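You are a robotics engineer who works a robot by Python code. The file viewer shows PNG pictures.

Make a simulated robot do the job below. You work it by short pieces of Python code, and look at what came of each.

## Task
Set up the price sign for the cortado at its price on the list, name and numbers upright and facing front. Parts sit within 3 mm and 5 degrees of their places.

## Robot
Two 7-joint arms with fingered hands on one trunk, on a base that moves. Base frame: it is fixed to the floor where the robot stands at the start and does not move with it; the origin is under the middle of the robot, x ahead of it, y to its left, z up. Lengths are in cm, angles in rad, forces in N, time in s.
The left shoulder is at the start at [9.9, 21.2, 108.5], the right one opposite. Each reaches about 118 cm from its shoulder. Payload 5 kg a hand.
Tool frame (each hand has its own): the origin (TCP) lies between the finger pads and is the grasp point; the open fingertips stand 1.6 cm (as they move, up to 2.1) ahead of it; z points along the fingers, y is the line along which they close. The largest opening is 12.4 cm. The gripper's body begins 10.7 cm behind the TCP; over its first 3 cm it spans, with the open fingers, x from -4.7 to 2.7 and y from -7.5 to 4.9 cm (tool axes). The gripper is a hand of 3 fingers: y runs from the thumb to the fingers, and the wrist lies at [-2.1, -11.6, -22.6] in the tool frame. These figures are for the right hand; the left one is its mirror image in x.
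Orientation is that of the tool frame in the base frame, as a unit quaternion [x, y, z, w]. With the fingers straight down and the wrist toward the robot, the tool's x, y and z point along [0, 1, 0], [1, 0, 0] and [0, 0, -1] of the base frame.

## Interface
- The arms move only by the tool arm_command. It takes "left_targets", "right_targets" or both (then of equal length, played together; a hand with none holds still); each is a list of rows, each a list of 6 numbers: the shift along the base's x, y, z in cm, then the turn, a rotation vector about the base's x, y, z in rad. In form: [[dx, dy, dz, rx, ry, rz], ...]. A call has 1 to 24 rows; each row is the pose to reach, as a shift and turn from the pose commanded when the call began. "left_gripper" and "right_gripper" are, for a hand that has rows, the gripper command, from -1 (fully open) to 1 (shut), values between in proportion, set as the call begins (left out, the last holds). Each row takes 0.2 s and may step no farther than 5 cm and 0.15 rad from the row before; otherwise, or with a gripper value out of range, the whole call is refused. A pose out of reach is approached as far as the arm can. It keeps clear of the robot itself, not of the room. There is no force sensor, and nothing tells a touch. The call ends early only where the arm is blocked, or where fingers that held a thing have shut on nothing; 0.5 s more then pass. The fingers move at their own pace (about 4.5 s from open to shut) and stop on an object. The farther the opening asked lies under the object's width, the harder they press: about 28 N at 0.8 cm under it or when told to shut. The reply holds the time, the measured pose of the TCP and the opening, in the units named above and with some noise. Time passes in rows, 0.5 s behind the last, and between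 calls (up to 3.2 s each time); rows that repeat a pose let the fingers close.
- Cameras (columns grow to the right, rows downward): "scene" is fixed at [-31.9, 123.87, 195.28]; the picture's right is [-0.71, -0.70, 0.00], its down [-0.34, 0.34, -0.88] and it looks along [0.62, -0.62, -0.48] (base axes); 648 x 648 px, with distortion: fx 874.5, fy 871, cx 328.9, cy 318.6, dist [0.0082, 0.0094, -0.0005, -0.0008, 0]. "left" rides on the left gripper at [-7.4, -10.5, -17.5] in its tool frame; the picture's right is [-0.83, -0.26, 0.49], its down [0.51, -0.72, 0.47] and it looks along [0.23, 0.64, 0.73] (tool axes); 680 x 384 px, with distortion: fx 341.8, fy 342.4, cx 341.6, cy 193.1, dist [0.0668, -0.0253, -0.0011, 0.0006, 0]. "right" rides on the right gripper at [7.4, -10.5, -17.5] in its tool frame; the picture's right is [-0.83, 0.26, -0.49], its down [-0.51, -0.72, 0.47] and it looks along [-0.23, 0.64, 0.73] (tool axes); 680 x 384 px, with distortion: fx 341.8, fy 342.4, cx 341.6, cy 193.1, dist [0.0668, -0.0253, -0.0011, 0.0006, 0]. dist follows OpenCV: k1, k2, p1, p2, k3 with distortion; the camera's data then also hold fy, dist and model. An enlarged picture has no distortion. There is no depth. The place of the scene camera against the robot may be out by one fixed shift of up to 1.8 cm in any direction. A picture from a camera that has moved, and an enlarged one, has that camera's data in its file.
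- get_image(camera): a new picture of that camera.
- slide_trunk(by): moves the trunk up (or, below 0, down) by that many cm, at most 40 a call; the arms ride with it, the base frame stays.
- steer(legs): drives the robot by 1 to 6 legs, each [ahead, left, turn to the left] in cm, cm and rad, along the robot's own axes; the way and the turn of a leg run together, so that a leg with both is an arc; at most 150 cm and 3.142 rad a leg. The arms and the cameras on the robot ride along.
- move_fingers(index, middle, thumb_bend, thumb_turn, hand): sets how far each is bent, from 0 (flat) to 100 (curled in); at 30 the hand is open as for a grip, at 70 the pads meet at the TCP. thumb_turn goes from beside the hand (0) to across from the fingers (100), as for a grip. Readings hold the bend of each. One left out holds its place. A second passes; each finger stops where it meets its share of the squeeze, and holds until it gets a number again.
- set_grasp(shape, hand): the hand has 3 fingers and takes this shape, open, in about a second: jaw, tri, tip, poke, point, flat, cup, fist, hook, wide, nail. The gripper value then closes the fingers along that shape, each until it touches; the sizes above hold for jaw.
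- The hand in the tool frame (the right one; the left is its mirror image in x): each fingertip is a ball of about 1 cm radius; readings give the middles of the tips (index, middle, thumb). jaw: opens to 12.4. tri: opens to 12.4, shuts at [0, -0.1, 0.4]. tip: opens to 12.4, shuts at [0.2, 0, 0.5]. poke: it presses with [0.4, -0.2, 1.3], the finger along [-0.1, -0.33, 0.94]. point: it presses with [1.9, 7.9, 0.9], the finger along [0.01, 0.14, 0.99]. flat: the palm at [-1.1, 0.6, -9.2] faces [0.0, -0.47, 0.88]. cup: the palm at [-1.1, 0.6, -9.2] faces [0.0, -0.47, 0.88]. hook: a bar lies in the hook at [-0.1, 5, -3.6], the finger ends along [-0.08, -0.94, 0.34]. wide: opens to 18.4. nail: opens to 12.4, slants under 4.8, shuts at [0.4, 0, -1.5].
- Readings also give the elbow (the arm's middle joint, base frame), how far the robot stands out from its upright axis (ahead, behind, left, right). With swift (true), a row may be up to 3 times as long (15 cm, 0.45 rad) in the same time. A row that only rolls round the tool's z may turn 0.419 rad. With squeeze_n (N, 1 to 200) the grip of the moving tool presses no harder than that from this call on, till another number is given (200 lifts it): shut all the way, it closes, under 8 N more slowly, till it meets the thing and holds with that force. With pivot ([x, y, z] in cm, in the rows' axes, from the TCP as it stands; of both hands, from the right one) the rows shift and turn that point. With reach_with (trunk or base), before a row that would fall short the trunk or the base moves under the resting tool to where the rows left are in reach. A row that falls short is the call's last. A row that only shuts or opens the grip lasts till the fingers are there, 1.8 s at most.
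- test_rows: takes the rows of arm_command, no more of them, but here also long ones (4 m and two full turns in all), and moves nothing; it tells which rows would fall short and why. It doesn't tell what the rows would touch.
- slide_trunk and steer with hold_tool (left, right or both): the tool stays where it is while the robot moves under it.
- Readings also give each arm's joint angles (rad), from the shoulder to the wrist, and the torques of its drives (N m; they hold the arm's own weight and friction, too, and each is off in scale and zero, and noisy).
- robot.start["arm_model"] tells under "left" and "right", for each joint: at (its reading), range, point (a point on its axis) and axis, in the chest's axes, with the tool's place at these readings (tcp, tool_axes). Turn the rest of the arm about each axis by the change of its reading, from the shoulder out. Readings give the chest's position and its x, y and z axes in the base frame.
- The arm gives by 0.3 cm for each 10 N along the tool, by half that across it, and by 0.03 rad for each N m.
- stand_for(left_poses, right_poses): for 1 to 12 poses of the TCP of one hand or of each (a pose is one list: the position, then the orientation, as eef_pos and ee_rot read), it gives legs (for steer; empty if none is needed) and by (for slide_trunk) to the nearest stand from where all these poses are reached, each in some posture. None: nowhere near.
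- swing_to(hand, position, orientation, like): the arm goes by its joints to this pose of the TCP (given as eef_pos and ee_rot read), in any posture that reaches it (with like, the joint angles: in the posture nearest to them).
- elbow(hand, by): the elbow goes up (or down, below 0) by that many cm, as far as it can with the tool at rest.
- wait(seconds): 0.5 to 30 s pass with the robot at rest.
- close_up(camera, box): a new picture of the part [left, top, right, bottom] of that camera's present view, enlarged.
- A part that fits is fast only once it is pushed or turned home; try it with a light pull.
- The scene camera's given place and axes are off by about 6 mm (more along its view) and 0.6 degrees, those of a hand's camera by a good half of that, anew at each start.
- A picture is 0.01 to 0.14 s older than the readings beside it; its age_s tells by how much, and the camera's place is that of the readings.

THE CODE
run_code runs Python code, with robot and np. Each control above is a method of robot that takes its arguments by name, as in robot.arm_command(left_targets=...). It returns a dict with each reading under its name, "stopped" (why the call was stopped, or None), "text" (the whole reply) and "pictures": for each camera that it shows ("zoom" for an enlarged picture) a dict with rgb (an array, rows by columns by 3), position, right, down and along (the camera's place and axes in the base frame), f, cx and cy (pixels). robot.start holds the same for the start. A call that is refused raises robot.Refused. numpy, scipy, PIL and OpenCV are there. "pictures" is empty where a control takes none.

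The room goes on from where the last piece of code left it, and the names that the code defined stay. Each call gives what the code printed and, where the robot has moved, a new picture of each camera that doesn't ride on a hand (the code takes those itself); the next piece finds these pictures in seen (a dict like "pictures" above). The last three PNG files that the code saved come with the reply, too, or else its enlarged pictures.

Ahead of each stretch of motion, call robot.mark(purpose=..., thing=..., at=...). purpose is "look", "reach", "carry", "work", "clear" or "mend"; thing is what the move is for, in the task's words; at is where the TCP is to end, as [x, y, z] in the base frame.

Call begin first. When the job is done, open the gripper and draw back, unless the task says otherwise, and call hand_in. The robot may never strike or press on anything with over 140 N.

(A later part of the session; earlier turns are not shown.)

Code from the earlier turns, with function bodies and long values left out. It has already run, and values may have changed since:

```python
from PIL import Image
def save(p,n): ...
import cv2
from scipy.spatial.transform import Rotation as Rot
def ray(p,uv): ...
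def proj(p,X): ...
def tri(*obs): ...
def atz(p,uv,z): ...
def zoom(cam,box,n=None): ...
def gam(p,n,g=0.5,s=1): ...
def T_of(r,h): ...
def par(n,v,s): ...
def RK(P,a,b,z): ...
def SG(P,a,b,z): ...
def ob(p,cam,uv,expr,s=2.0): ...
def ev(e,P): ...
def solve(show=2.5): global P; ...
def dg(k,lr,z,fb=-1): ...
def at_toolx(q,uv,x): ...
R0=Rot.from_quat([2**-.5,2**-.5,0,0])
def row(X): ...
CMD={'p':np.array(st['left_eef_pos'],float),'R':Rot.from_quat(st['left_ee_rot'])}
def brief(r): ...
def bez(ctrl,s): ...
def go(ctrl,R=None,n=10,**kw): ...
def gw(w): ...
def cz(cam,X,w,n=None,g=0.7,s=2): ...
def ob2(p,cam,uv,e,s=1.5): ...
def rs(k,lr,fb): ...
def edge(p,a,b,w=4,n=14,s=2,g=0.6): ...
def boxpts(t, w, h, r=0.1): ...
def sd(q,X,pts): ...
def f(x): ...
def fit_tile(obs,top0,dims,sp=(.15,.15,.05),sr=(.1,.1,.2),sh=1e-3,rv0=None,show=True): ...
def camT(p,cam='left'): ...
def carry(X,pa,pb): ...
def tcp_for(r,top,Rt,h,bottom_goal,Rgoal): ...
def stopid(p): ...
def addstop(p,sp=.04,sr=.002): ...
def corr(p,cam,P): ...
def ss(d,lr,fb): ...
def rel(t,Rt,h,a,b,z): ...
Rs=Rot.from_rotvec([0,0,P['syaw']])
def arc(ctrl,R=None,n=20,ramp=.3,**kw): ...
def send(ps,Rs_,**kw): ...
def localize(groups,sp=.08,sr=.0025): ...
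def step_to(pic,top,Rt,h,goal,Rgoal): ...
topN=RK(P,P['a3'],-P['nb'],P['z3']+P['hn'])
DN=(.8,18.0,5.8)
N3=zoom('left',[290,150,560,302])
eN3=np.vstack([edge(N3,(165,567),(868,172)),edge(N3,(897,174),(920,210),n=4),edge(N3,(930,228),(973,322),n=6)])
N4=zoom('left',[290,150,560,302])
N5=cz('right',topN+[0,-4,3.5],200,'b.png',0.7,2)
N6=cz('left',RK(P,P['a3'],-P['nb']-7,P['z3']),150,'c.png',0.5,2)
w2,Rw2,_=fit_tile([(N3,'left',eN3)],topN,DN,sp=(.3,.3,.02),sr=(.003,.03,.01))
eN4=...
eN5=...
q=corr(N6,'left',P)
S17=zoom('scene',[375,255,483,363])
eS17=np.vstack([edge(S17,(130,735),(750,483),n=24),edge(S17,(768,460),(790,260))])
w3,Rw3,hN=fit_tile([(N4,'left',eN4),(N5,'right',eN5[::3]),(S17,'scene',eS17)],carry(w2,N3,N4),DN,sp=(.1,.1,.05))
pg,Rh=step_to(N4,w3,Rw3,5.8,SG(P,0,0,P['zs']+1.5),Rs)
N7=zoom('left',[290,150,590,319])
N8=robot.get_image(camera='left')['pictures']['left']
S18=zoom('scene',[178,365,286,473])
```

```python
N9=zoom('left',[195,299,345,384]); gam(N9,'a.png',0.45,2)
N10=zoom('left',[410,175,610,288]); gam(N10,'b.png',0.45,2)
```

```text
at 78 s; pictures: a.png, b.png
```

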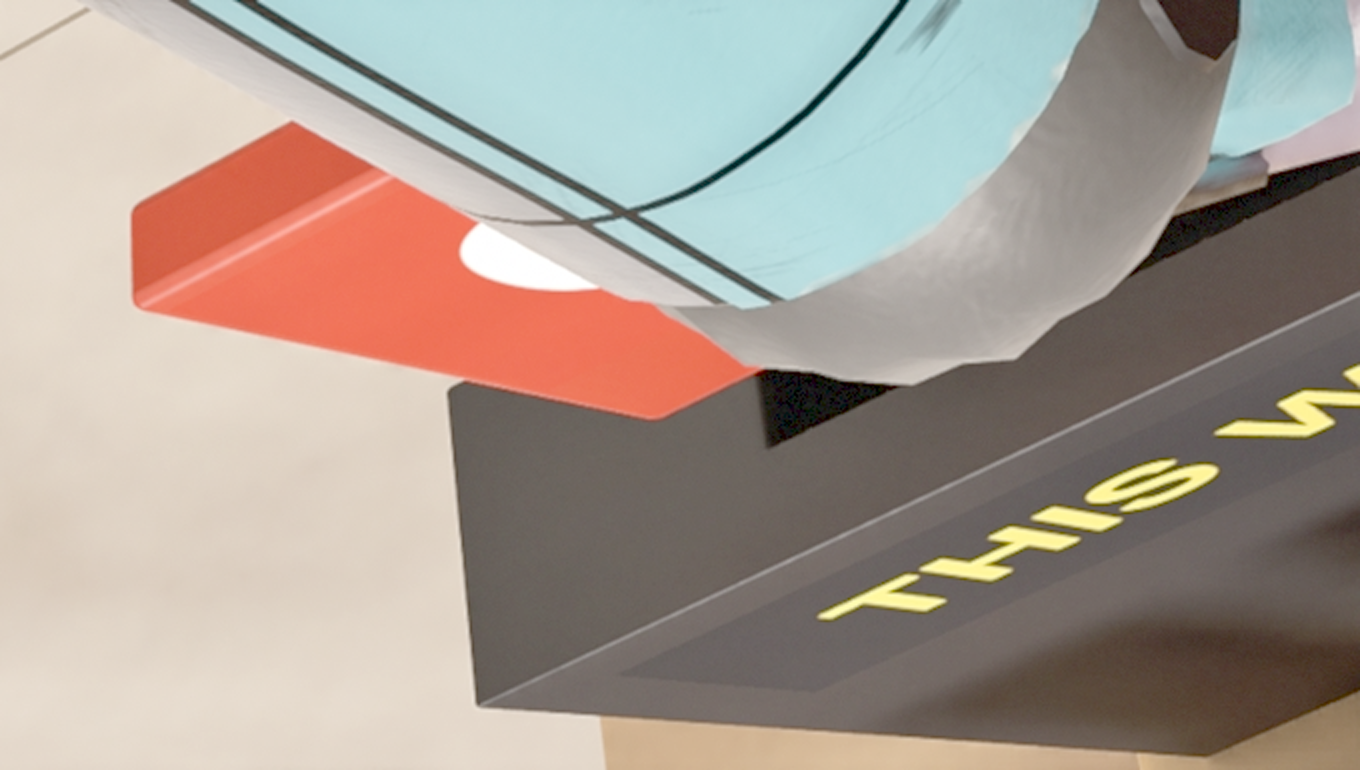

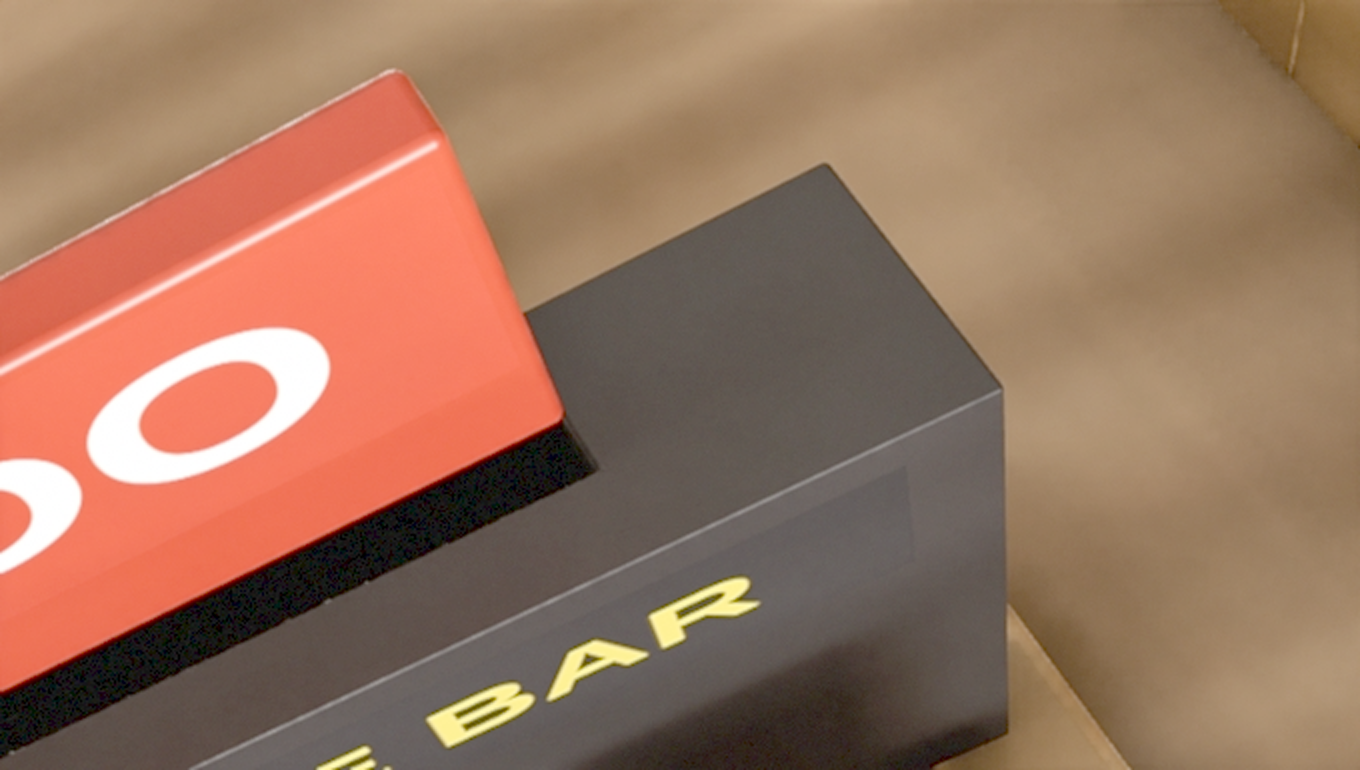

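```python
localize([(N9,[((767,452),'S(-sw,sl,zs)'),((446,388),'S(bt,bw,zs)'),((477,707),'S(-bt,bw,zs)'),((1208,758),'S(-bt,bw,zb)')]),(N10,[((603,468),'S(-sw,-sl,zs)'),((827,161),'S(bt,-bw,zs)'),((1003,386),'S(-bt,-bw,zs)'),((1009,733),'S(-bt,-bw,zb)')])])
def name_edges(A,B,C):
    return [(A,'left',np.vstack([edge(A,(150,511),(785,167)),edge(A,(900,405),(370,662))])),
    (B,'left',np.vstack([edge(B,(150,196),(275,130),n=8),edge(B,(131,220),(133,292),n=5),edge(B,(160,313),(440,375),n=8),edge(B,(490,386),(640,418),n=6),edge(B,(675,413),(750,375),n=6)])),
    (C,'left',np.vstack([edge(C,(410,80),(440,124),n=4),edge(C,(452,148),(520,302),n=7),edge(C,(531,326),(562,400),n=5)]))]
eS18=np.vstack([edge(S18,(265,528),(500,422)),edge(S18,(253,550),(269,695),n=8),edge(S18,(274,745),(285,845),n=6),edge(S18,(292,862),(308,874),n=4),edge(S18,(330,870),(590,749),w=2)])
w4,Rw4,h=fit_tile(name_edges(N7,N9,N10),carry(w3,N4,N7),DN,sp=(.2,.2,.2)); d=rel(w4,Rw4,h,0,0,P['zs'])
w4,Rw4,h=fit_tile(name_edges(N7,N9,N10)+[(S18,'scene',eS18)],carry(w3,N4,N7),DN,sp=(.2,.2,.2),sh=.1); d=rel(w4,Rw4,h,0,0,P['zs'])
print(proj(corr(S18,'scene',P),[ev('S(sw,sl,zs)',P),ev('S(-sw,sl,zs)',P)])*2+.5)
```

```text
before [ 3.1 -4.1  1.1 -1.1 -0.2 -2.8 -0.7 -0.2 -0.5  1.   1.2 -0.1  1.6  0.
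  1.1  1.3]
after [ 2.1 -1.8 -0.1  1.4 -1.1 -0.1 -0.8  0.4 -1.5  1.1  0.1 -0.5  0.7 -0.3
  0.4  0.1] [ 0.0185 -0.0421  0.0318 -0.0011  0.0006  0.0019]
top [ 71.31   40.961 109.297] rv [ 0.0006  0.0171 -0.0757] h 5.8 sd [0.005 0.004 0.008 0.001 0.001 0.001 0.001] rms px 0.45
bottom rel slot [-0.048  0.05   1.552] rot [-0.0001  0.0172 -0.0033]
top [ 71.31   40.962 109.307] rv [ 0.0004  0.0164 -0.0758] h 5.837 sd [0.005 0.004 0.008 0.001 0.001 0.001 0.008] rms px 0.69
bottom rel slot [-0.044  0.05   1.524] rot [-0.0002  0.0164 -0.0034]
[[286.79843586 942.29650932]
 [321.0450068  969.7291002 ]]
at 78 s; pictures: none, as the robot has not moved
```

```python
pg,Rh=step_to(N7,w4,Rw4,h,SG(P,0,0,P['zs']+0.32),Rs); print(pg-CMD['p'])
r=go([pg],Rh,n=6)
M7=zoom('left',[290,150,590,319])
M9=zoom('left',[195,299,345,384]); gam(M9,'a.png',0.45,2)
M10=zoom('left',[410,175,610,288]); gam(M10,'b.png',0.45,2)
S19=zoom('scene',[178,365,286,473]); gam(S19,'c.png',0.5,2)
```

```text
[-0.03474354 -0.04762982 -1.20014124]
stopped None t 79.6 pos [71.5, 40.7, 106.93] rotvec [-0.0071  0.024  -0.0509] w 0.32
  cmd [ 71.53  40.7  106.89] [-0.012   0.0208 -0.0484] tips [[-0.73, 0.93, 0.52], [1.67, 1.01, 0.47], [0.1, -1.41, 0.36]] bend [70.0, 70.0, 67.0, 100.0]
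  q [2.367, 1.281, -1.3, 1.904, 1.426, -1.433, 0.576] tau [25.69, -5.1, 16.97, -1.14, -0.47, 0.99, 0.26] elbow [26.62, 66.14, 112.19] chest [8.39, -0.04, 109.8]
at 80 s; pictures: scene, a.png, b.png, c.png
```

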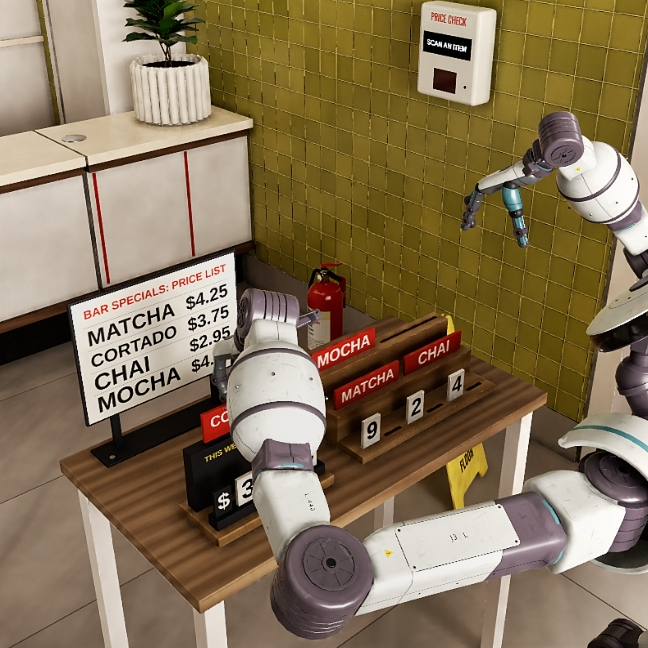

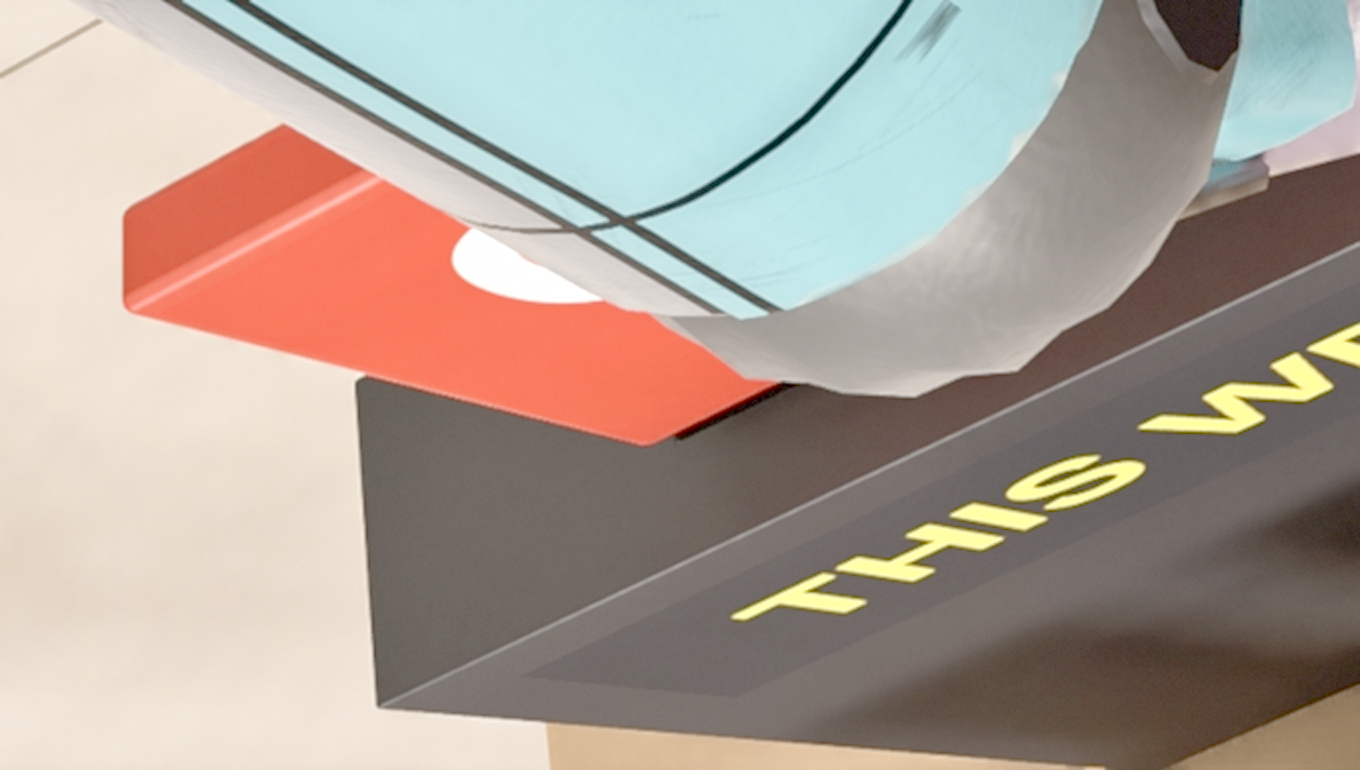

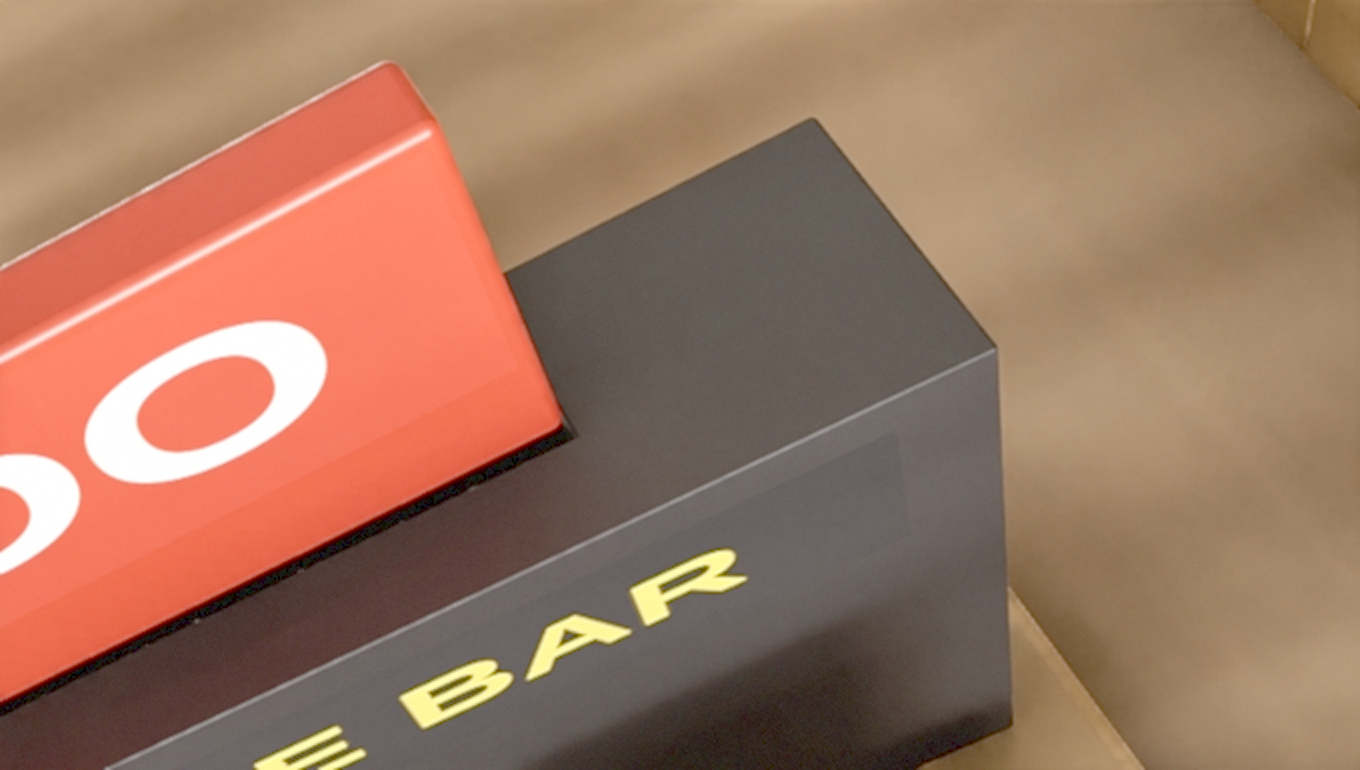

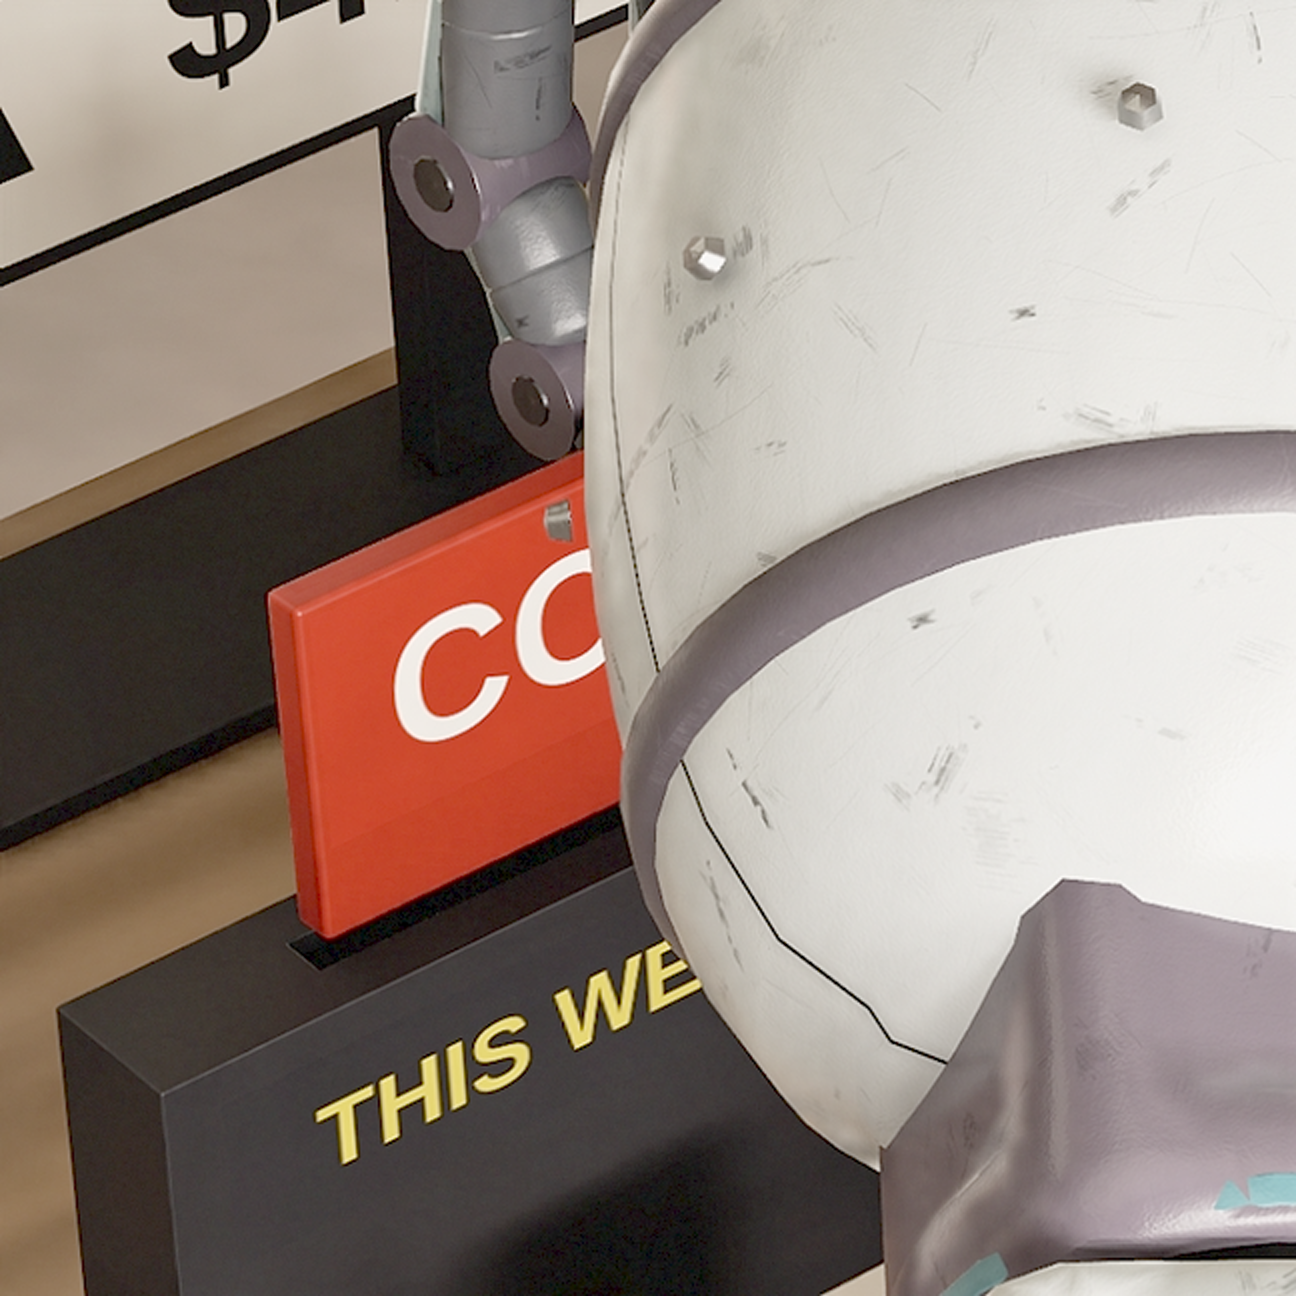

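```python
localize([(M9,[((675,443),'S(-sw,sl,zs)'),((354,381),'S(bt,bw,zs)'),((377,708),'S(-bt,bw,zs)')]),(M10,[((581,436),'S(-sw,-sl,zs)'),((815,115),'S(bt,-bw,zs)'),((999,345),'S(-bt,-bw,zs)'),((1014,724),'S(-bt,-bw,zb)')])])
eM=[(M7,'left',np.vstack([edge(M7,(150,508),(783,162)),edge(M7,(898,410),(370,668))])),
 (M9,'left',np.vstack([edge(M9,(140,201),(268,133),n=8),edge(M9,(123,224),(123,296),n=5),edge(M9,(150,318),(350,371),n=8),edge(M9,(390,381),(630,443),n=6),edge(M9,(665,440),(765,389),n=6)])),
 (M10,'left',np.vstack([edge(M10,(404,70),(433,114),n=4),edge(M10,(445,138),(499,264),n=7),edge(M10,(509,285),(559,405),n=6)]))]
eS19=np.vstack([edge(S19,(280,587),(520,476)),edge(S19,(268,608),(276,695),n=6),edge(S19,(282,745),(296,885),n=8),edge(S19,(305,924),(322,937),n=4),edge(S19,(345,933),(610,809))])
w5,Rw5,h=fit_tile(eM,carry(w4,N7,M7),DN,sp=(.2,.2,.2)); d=rel(w5,Rw5,h,0,0,P['zs'])
w5,Rw5,h=fit_tile(eM+[(S19,'scene',eS19)],carry(w4,N7,M7),DN,sp=(.2,.2,.2),sh=.1); d=rel(w5,Rw5,h,0,0,P['zs'])
```

```text
before [  5.9 -15.3   2.6 -13.4   2.2 -15.    0.1 -12.    1.6 -11.6   1.2 -12.3
   1.1  -8.8]
after [ 2.7 -0.6 -0.8  0.4 -1.4  0.  -1.2 -0.3  0.4 -0.2  0.1  0.   0.2  0.5] [ 2.05e-02 -1.46e-01  2.78e-02  1.30e-03  5.00e-04 -1.00e-04]
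top [ 71.34   40.868 108.129] rv [ 0.0112  0.0366 -0.0642] h 5.8 sd [0.005 0.004 0.008 0.001 0.001 0.001 0.001] rms px 0.45
bottom rel slot [-0.126  0.016  0.387] rot [0.0099 0.037  0.0082]
top [ 71.336  40.867 108.151] rv [ 0.0106  0.0408 -0.0651] h 5.75 sd [0.005 0.004 0.008 0.001 0.001 0.001 0.008] rms px 0.68
bottom rel slot [-0.152  0.009  0.46 ] rot [0.0091 0.0411 0.0073]
at 80 s; pictures: none, as the robot has not moved
```

```python
w5,Rw5,h=fit_tile(eM+[(S19,'scene',eS19[::2])],carry(w4,N7,M7),DN,sp=(.2,.2,.2)); d=rel(w5,Rw5,h,0,0,P['zs'])
pg,Rh=step_to(M7,w5,Rw5,h,SG(P,0,0,P['zs']+0.17),Rot.from_rotvec([0.004,0.008,0])*Rs); print(pg-CMD['p'])
r=go([pg],Rh,n=5)
K7=zoom('left',[290,150,590,319])
K9=zoom('left',[195,299,345,384]); gam(K9,'a.png',0.45,2)
K10=zoom('left',[410,175,610,288]); gam(K10,'b.png',0.45,2)
S20=zoom('scene',[178,365,286,473]); gam(S20,'c.png',0.5,2)
```

```text
top [ 71.334  40.863 108.146] rv [ 0.0116  0.0362 -0.0643] h 5.799 sd [0.005 0.004 0.008 0.001 0.001 0.001 0.001] rms px 0.68
bottom rel slot [-0.129  0.012  0.405] rot [0.0102 0.0366 0.0081]
[-0.00284168  0.0159418  -0.21987262]
stopped None t 80.9 pos [71.52, 40.73, 106.51] rotvec [-0.0212 -0.0042 -0.0566] w 0.31
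  cmd [ 71.53  40.72 106.67] [-0.0201 -0.0071 -0.0568] tips [[-0.73, 0.93, 0.52], [1.67, 1.01, 0.47], [0.1, -1.41, 0.36]] bend [70.0, 70.0, 68.0, 100.0]
  q [2.354, 1.299, -1.295, 1.92, 1.421, -1.395, 0.579] tau [24.33, -4.79, 16.07, -1.94, -0.44, 0.97, 0.15] elbow [25.7, 66.66, 111.66] chest [8.38, -0.03, 109.8]
at 81 s; pictures: scene, a.png, b.png, c.png
```

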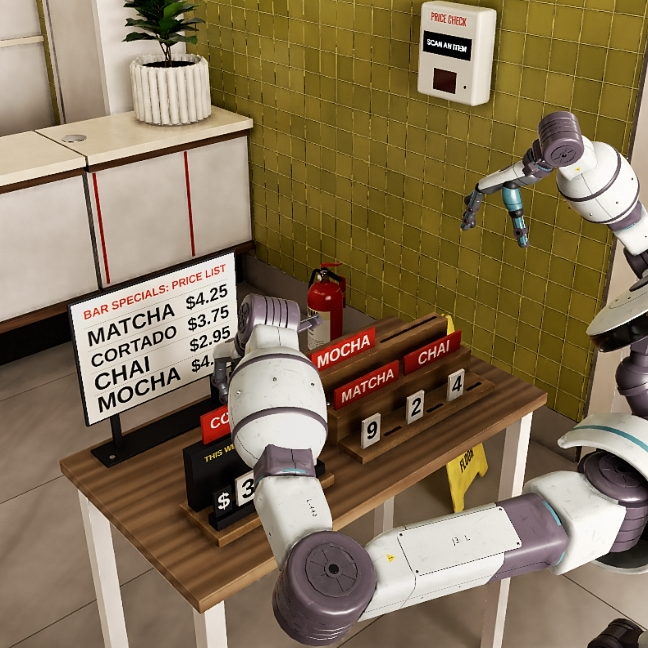

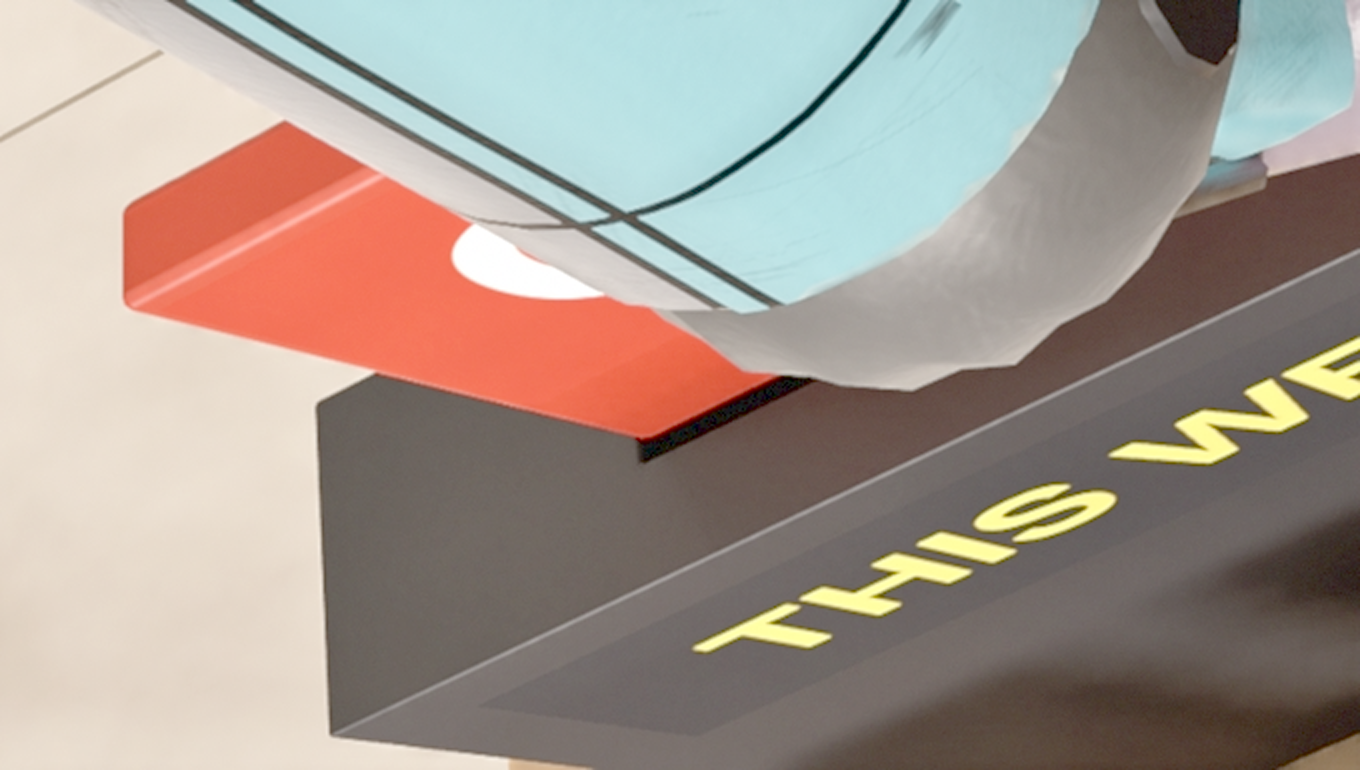

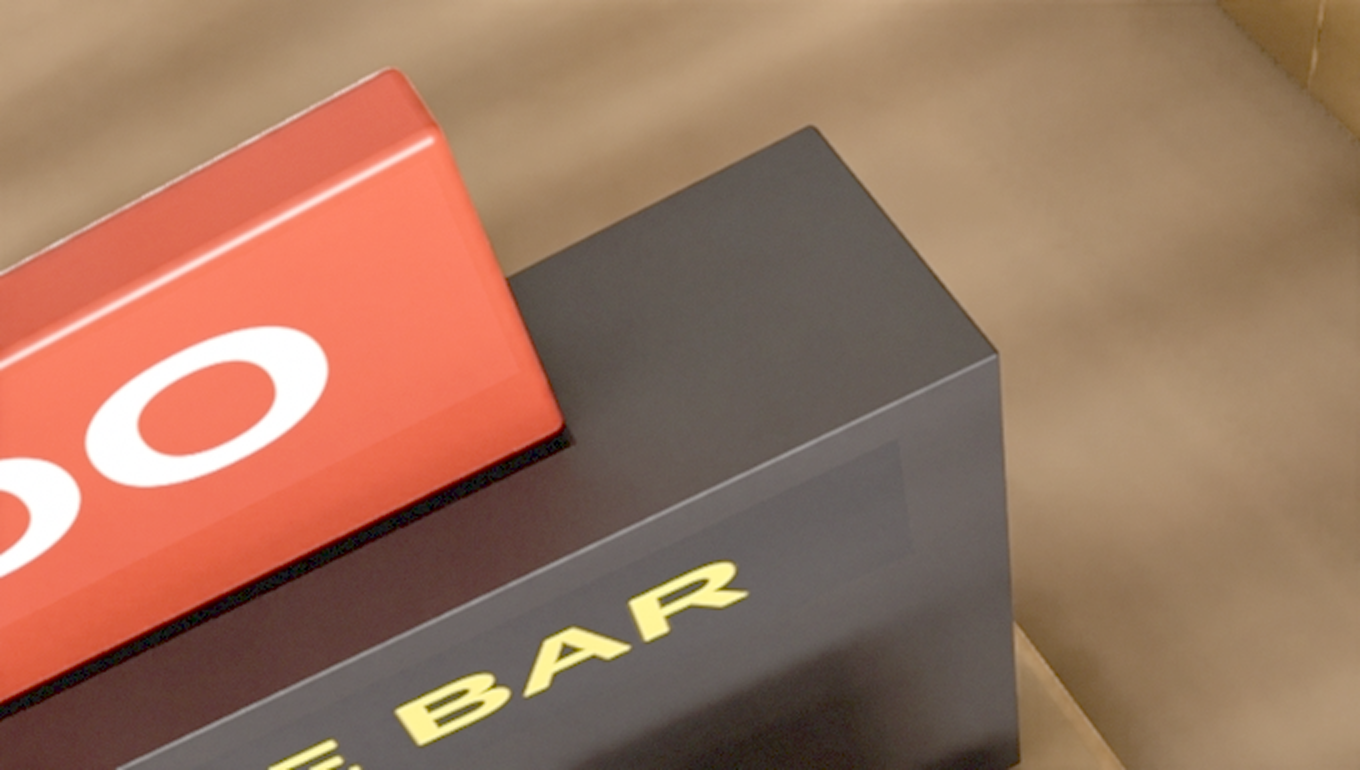

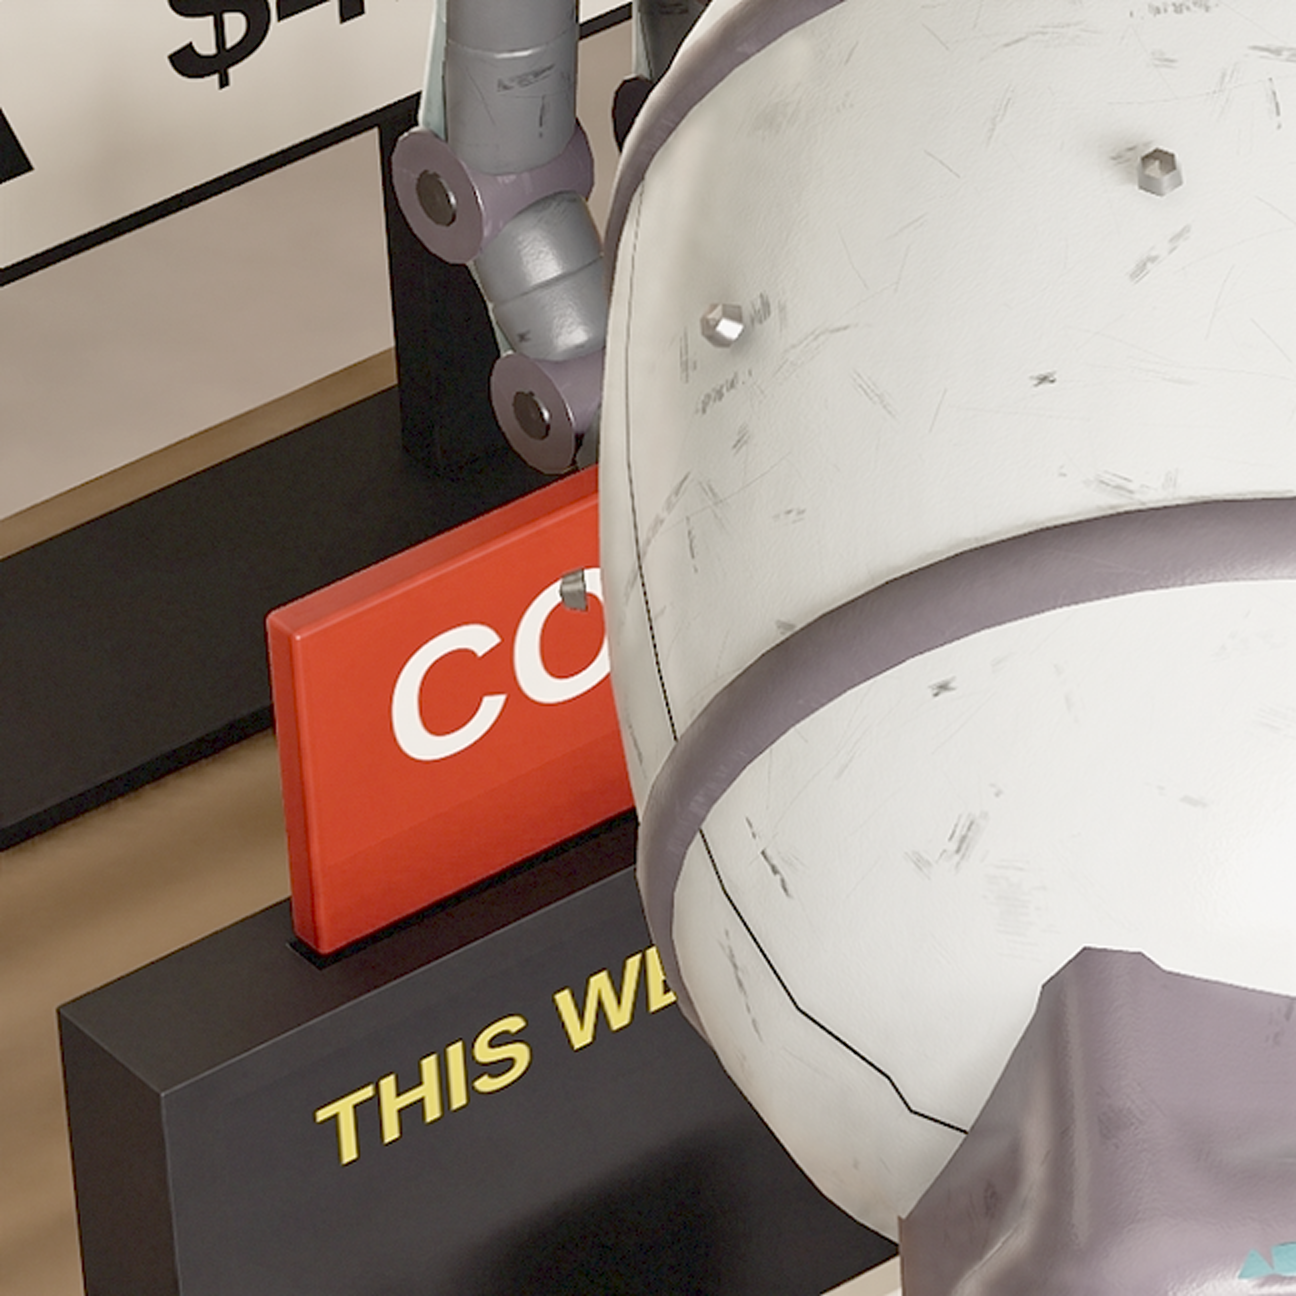

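```python
localize([(K9,[((638,466),'S(-sw,sl,zs)'),((315,404),'S(bt,bw,zs)'),((331,736),'S(-bt,bw,zs)')]),(K10,[((578,444),'S(-sw,-sl,zs)'),((813,123),'S(bt,-bw,zs)'),((1000,352),'S(-bt,-bw,zs)'),((1021,763),'S(-bt,-bw,zb)')])])
eK=[(K7,'left',np.vstack([edge(K7,(150,509),(785,166)),edge(K7,(900,410),(370,668))])),
 (K9,'left',np.vstack([edge(K9,(140,198),(268,130),n=8),edge(K9,(123,220),(123,292),n=5),edge(K9,(150,313),(350,366),n=8),edge(K9,(395,377),(625,437),n=6),edge(K9,(665,434),(765,383),n=6)])),
 (K10,'left',np.vstack([edge(K10,(407,77),(437,121),n=4),edge(K10,(449,145),(502,266),n=7),edge(K10,(513,290),(560,405),n=6)]))]
eS20=np.vstack([edge(S20,(280,607),(520,499)),edge(S20,(267,628),(272,695),n=5),edge(S20,(277,745),(289,890),n=8),edge(S20,(299,941),(316,953),n=4),edge(S20,(340,949),(625,821))])]
w6,Rw6,h=fit_tile(eK,carry(w5,M7,K7),DN,sp=(.2,.2,.2)); d=rel(w6,Rw6,h,0,0,P['zs'])
w6,Rw6,h=fit_tile(eK+[(S20,'scene',eS20)],carry(w5,M7,K7),DN,sp=(.2,.2,.2)); d=rel(w6,Rw6,h,0,0,P['zs'])
```

```text
Traceback (most recent call last):
  File "code50", line 6
    eS20=np.vstack([edge(S20,(280,607),(520,499)),edge(S20,(267,628),(272,695),n=5),edge(S20,(277,745),(289,890),n=8),edge(S20,(299,941),(316,953),n=4),edge(S20,(340,949),(625,821))])]
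                                                                                                                                                                                       ^
SyntaxError: unmatched ']'
at 81 s; pictures: none, as the robot has not moved
```

```python
localize([(K9,[((638,466),'S(-sw,sl,zs)'),((315,404),'S(bt,bw,zs)'),((331,736),'S(-bt,bw,zs)')]),(K10,[((578,444),'S(-sw,-sl,zs)'),((813,123),'S(bt,-bw,zs)'),((1000,352),'S(-bt,-bw,zs)'),((1021,763),'S(-bt,-bw,zb)')])])
eK=[(K7,'left',np.vstack([edge(K7,(150,509),(785,166)),edge(K7,(900,410),(370,668))])),
 (K9,'left',np.vstack([edge(K9,(140,198),(268,130),n=8),edge(K9,(123,220),(123,292),n=5),edge(K9,(150,313),(350,366),n=8),edge(K9,(395,377),(625,437),n=6),edge(K9,(665,434),(765,383),n=6)])),
 (K10,'left',np.vstack([edge(K10,(407,77),(437,121),n=4),edge(K10,(449,145),(502,266),n=7),edge(K10,(513,290),(560,405),n=6)]))]
eS20=np.vstack([edge(S20,(280,607),(520,499)),edge(S20,(267,628),(272,695),n=5),edge(S20,(277,745),(289,890),n=8),edge(S20,(299,941),(316,953),n=4),edge(S20,(340,949),(625,821))])
w6,Rw6,h=fit_tile(eK,carry(w5,M7,K7),DN,sp=(.2,.2,.2)); d=rel(w6,Rw6,h,0,0,P['zs'])
w6,Rw6,h=fit_tile(eK+[(S20,'scene',eS20)],carry(w5,M7,K7),DN,sp=(.2,.2,.2)); d=rel(w6,Rw6,h,0,0,P['zs'])
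```

```text
before [11.7 -5.1  7.9 -4.3  7.  -4.6  6.7 -3.1  8.9 -2.7  8.8 -3.   7.3 -1.5]
after [ 3.  -0.6 -0.7  0.2 -1.9  0.2 -1.2 -0.2  0.7  0.2 -0.1 -0.   0.3  0.1] [ 0.0756 -0.0532  0.0006 -0.0001  0.0018  0.0006]
top [ 71.333  40.87  107.815] rv [-0.0019  0.0019 -0.0732] h 5.8 sd [0.005 0.004 0.008 0.001 0.001 0.001 0.001] rms px 0.42
bottom rel slot [ 0.07  -0.051  0.069] rot [-0.002   0.0018 -0.0008]
top [ 71.328  40.867 107.831] rv [-0.0019  0.002  -0.0735] h 5.8 sd [0.005 0.004 0.008 0.001 0.001 0.001 0.001] rms px 0.52
bottom rel slot [ 0.065 -0.054  0.085] rot [-0.002   0.0019 -0.0011]
at 81 s; pictures: none, as the robot has not moved
```

```python
c=Rs.apply([-0.07,0.07,0]); b=CMD['p'].copy()
r=send([b+c+[0,0,-z] for z in (0,0.05,0.15,0.32,0.55,0.7)],[CMD['R']]*6)
J9=zoom('left',[195,299,345,384]); gam(J9,'a.png',0.45,1)
J10=zoom('left',[410,175,610,288]); gam(J10,'b.png',0.45,1)
S21=zoom('scene',[178,365,286,473]); gam(S21,'c.png',0.5,1)
```

```text
stopped None t 82.5 pos [71.51, 40.71, 106.01] rotvec [-0.0212 -0.0042 -0.058 ] w 0.31
  cmd [ 71.46  40.79 105.97] [-0.0201 -0.0071 -0.0568] tips [[-0.73, 0.93, 0.52], [1.62, 1.04, 0.41], [0.1, -1.41, 0.36]] bend [70.0, 70.0, 68.0, 100.0]
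  q [2.344, 1.306, -1.297, 1.929, 1.415, -1.384, 0.581] tau [22.78, -2.76, 14.86, -3.18, -1.14, 0.44, -0.08] elbow [25.39, 66.52, 112.04] chest [8.37, -0.07, 109.8]
at 83 s; pictures: scene, a.png, b.png, c.png
```

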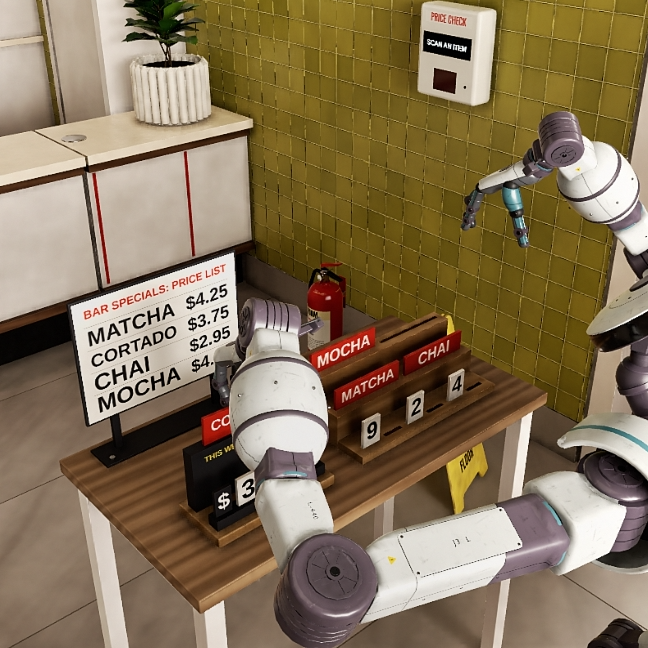

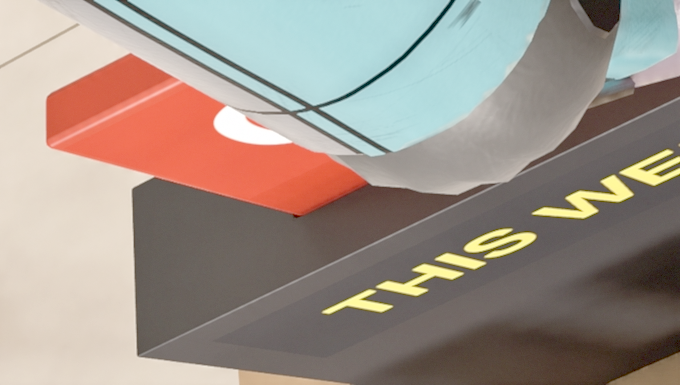

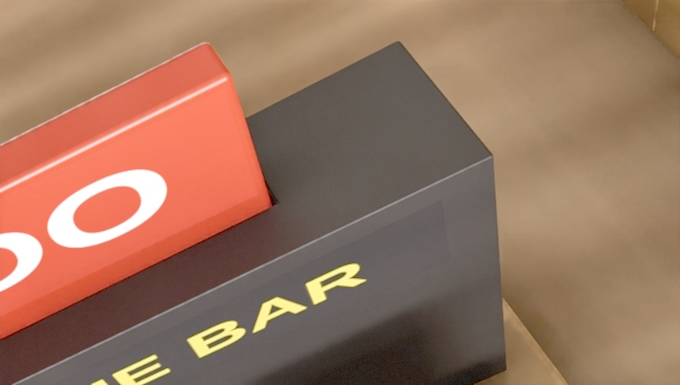

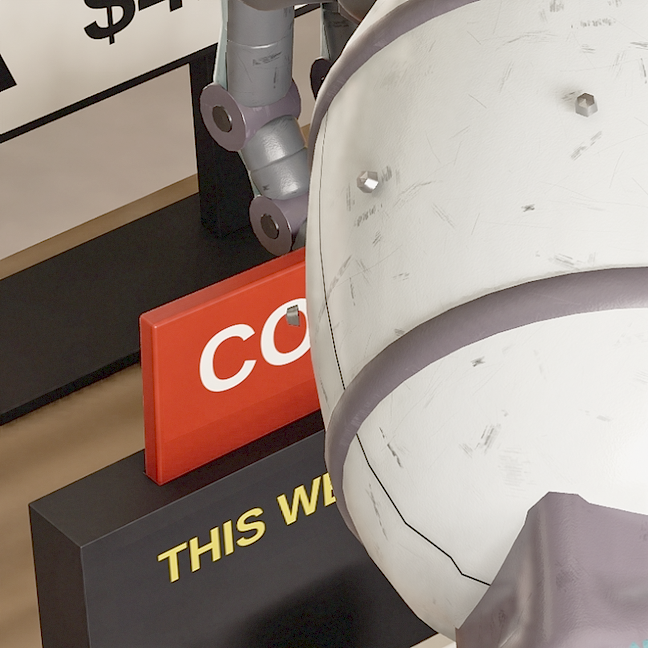

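```python
def x2(uv): return (uv[0]*2+.5,uv[1]*2+.5)
localize([(J9,[(x2((132,188)),'S(bt,bw,zs)'),(x2((138,356)),'S(-bt,bw,zs)')]),(J10,[(x2((399,40)),'S(bt,-bw,zs)'),(x2((493,155)),'S(-bt,-bw,zs)'),(x2((506,372)),'S(-bt,-bw,zb)')])])
eJ=[(J9,'left',np.vstack([edge(J9,(55,91),(122,57),n=8,s=1),edge(J9,(46,103),(46,140),n=5,s=1),edge(J9,(60,151),(145,174),n=8,s=1),edge(J9,(165,180),(280,211),n=6,s=1)])),
 (J10,'left',np.vstack([edge(J10,(8,136),(195,44),s=1),edge(J10,(214,48),(228,69),n=4,s=1),edge(J10,(232,79),(244,113),n=5,s=1),edge(J10,(249,127),(269,195),n=6,s=1)]))]
eS21=np.vstack([edge(S21,(146,311),(265,262),s=1),edge(S21,(140,322),(145,445),s=1)])
w7,Rw7,h=fit_tile(eJ+[(S21,'scene',eS21)],w6-[0,0,.45],DN,sp=(.2,.2,.3)); d=rel(w7,Rw7,h,0,0,P['zs'])
for s_ in (1,-1): print(Rs.inv().apply(w7+Rw7.apply([0,9*s_,-5.8])-SG(P,0,9*s_,P['zs'])).round(3))
J11=zoom('left',[215,315,329,379]); gam(J11,'a.png',0.45,2)
im=(255*(S21['rgb'][400:520,110:270]/255.)**.45).astype(np.uint8); Image.fromarray(cv2.resize(im,None,fx=6,fy=6,interpolation=cv2.INTER_CUBIC)).save('b.png')
```

```text
before [-2.2  1.6 -3.4  0.5 -3.1  4.5 -3.9  4.1 -1.8 -0.2]
after [ 0.3  0.4 -0.7 -0.6  0.   1.3 -0.3  0.4  0.9 -1.7] [-0.0525  0.0886  0.0087  0.002   0.0003  0.0003]
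top [ 71.151  40.785 107.263] rv [ 0.035  -0.0073 -0.075 ] h 5.8 sd [0.005 0.005 0.009 0.001 0.002 0.001 0.001] rms px 0.6
bottom rel slot [-0.059  0.067 -0.479] rot [ 0.0352 -0.006  -0.0026]
[-0.036  0.062 -0.162]
[-0.082  0.073 -0.796]
at 83 s; pictures: a.png, b.png
```

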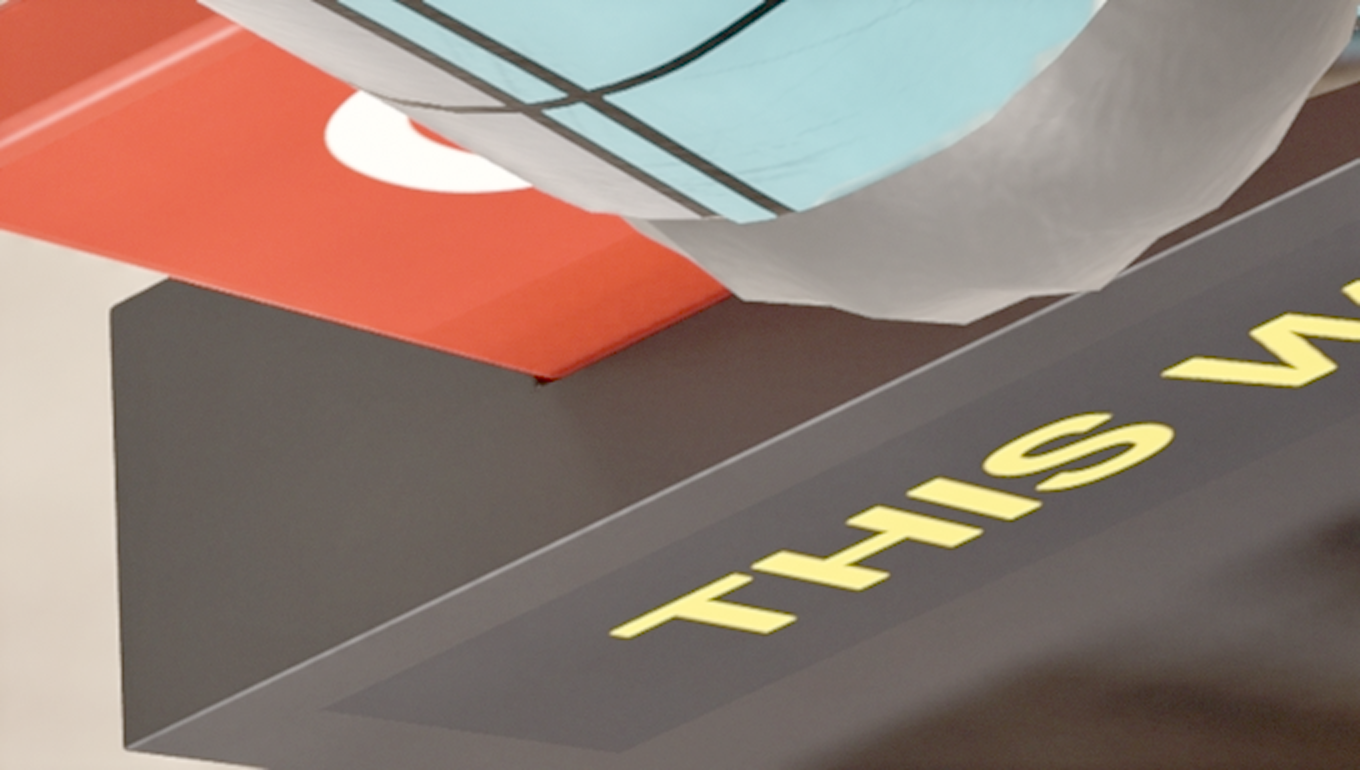

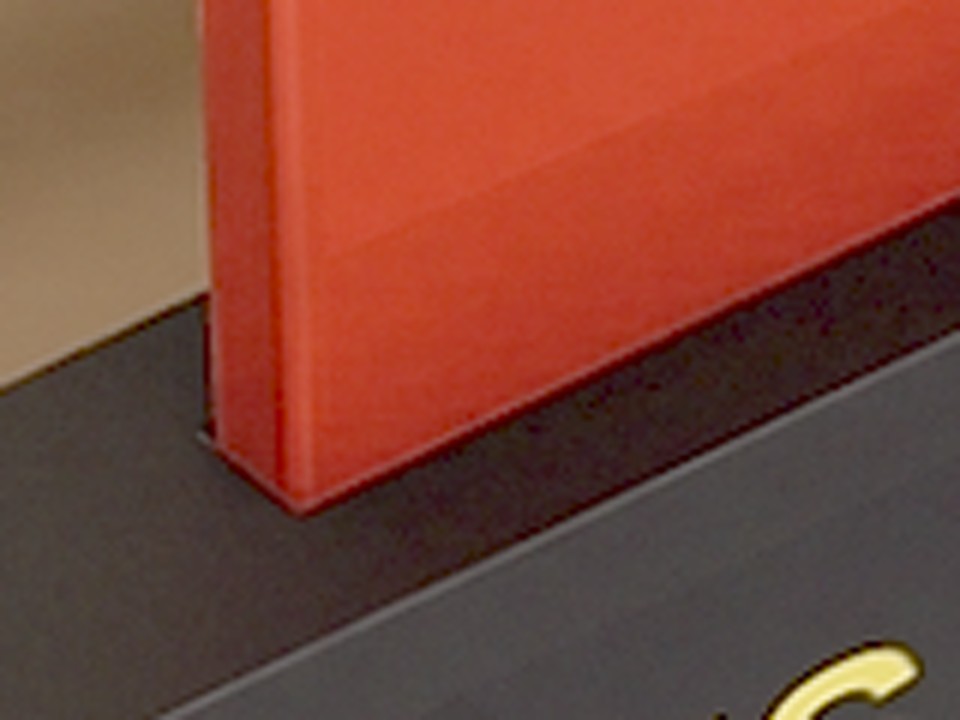

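```python
pg,Rh=step_to(J9,w7,Rw7,5.8,SG(P,0,-0.02,P['zs']-1.1),Rs); print(pg-CMD['p'])
r=go([pg],Rh,n=6)
I9=zoom('left',[195,299,345,384]); gam(I9,'a.png',0.45,1)
I10=zoom('left',[410,165,610,278]); gam(I10,'b.png',0.45,1)
S22=zoom('scene',[178,365,286,473]); gam(S22,'c.png',0.5,1)
```

```text
[ 0.09160164  0.06663062 -0.61929257]
stopped None t 84.0 pos [71.57, 40.87, 105.28] rotvec [-0.0509 -0.0028 -0.0552] w 0.2
  cmd [ 71.56  40.86 105.36] [-0.055   0.0004 -0.0539] tips [[-0.86, 0.83, 0.67], [1.62, 1.04, 0.41], [0.05, -1.5, 0.42]] bend [69.0, 70.0, 68.0, 100.0]
  q [2.327, 1.316, -1.293, 1.923, 1.435, -1.356, 0.579] tau [24.95, -2.96, 16.83, -1.82, -0.75, 0.94, 0.01] elbow [25.02, 66.48, 111.65] chest [8.39, -0.06, 109.8]
at 84 s; pictures: scene, a.png, b.png, c.png
```

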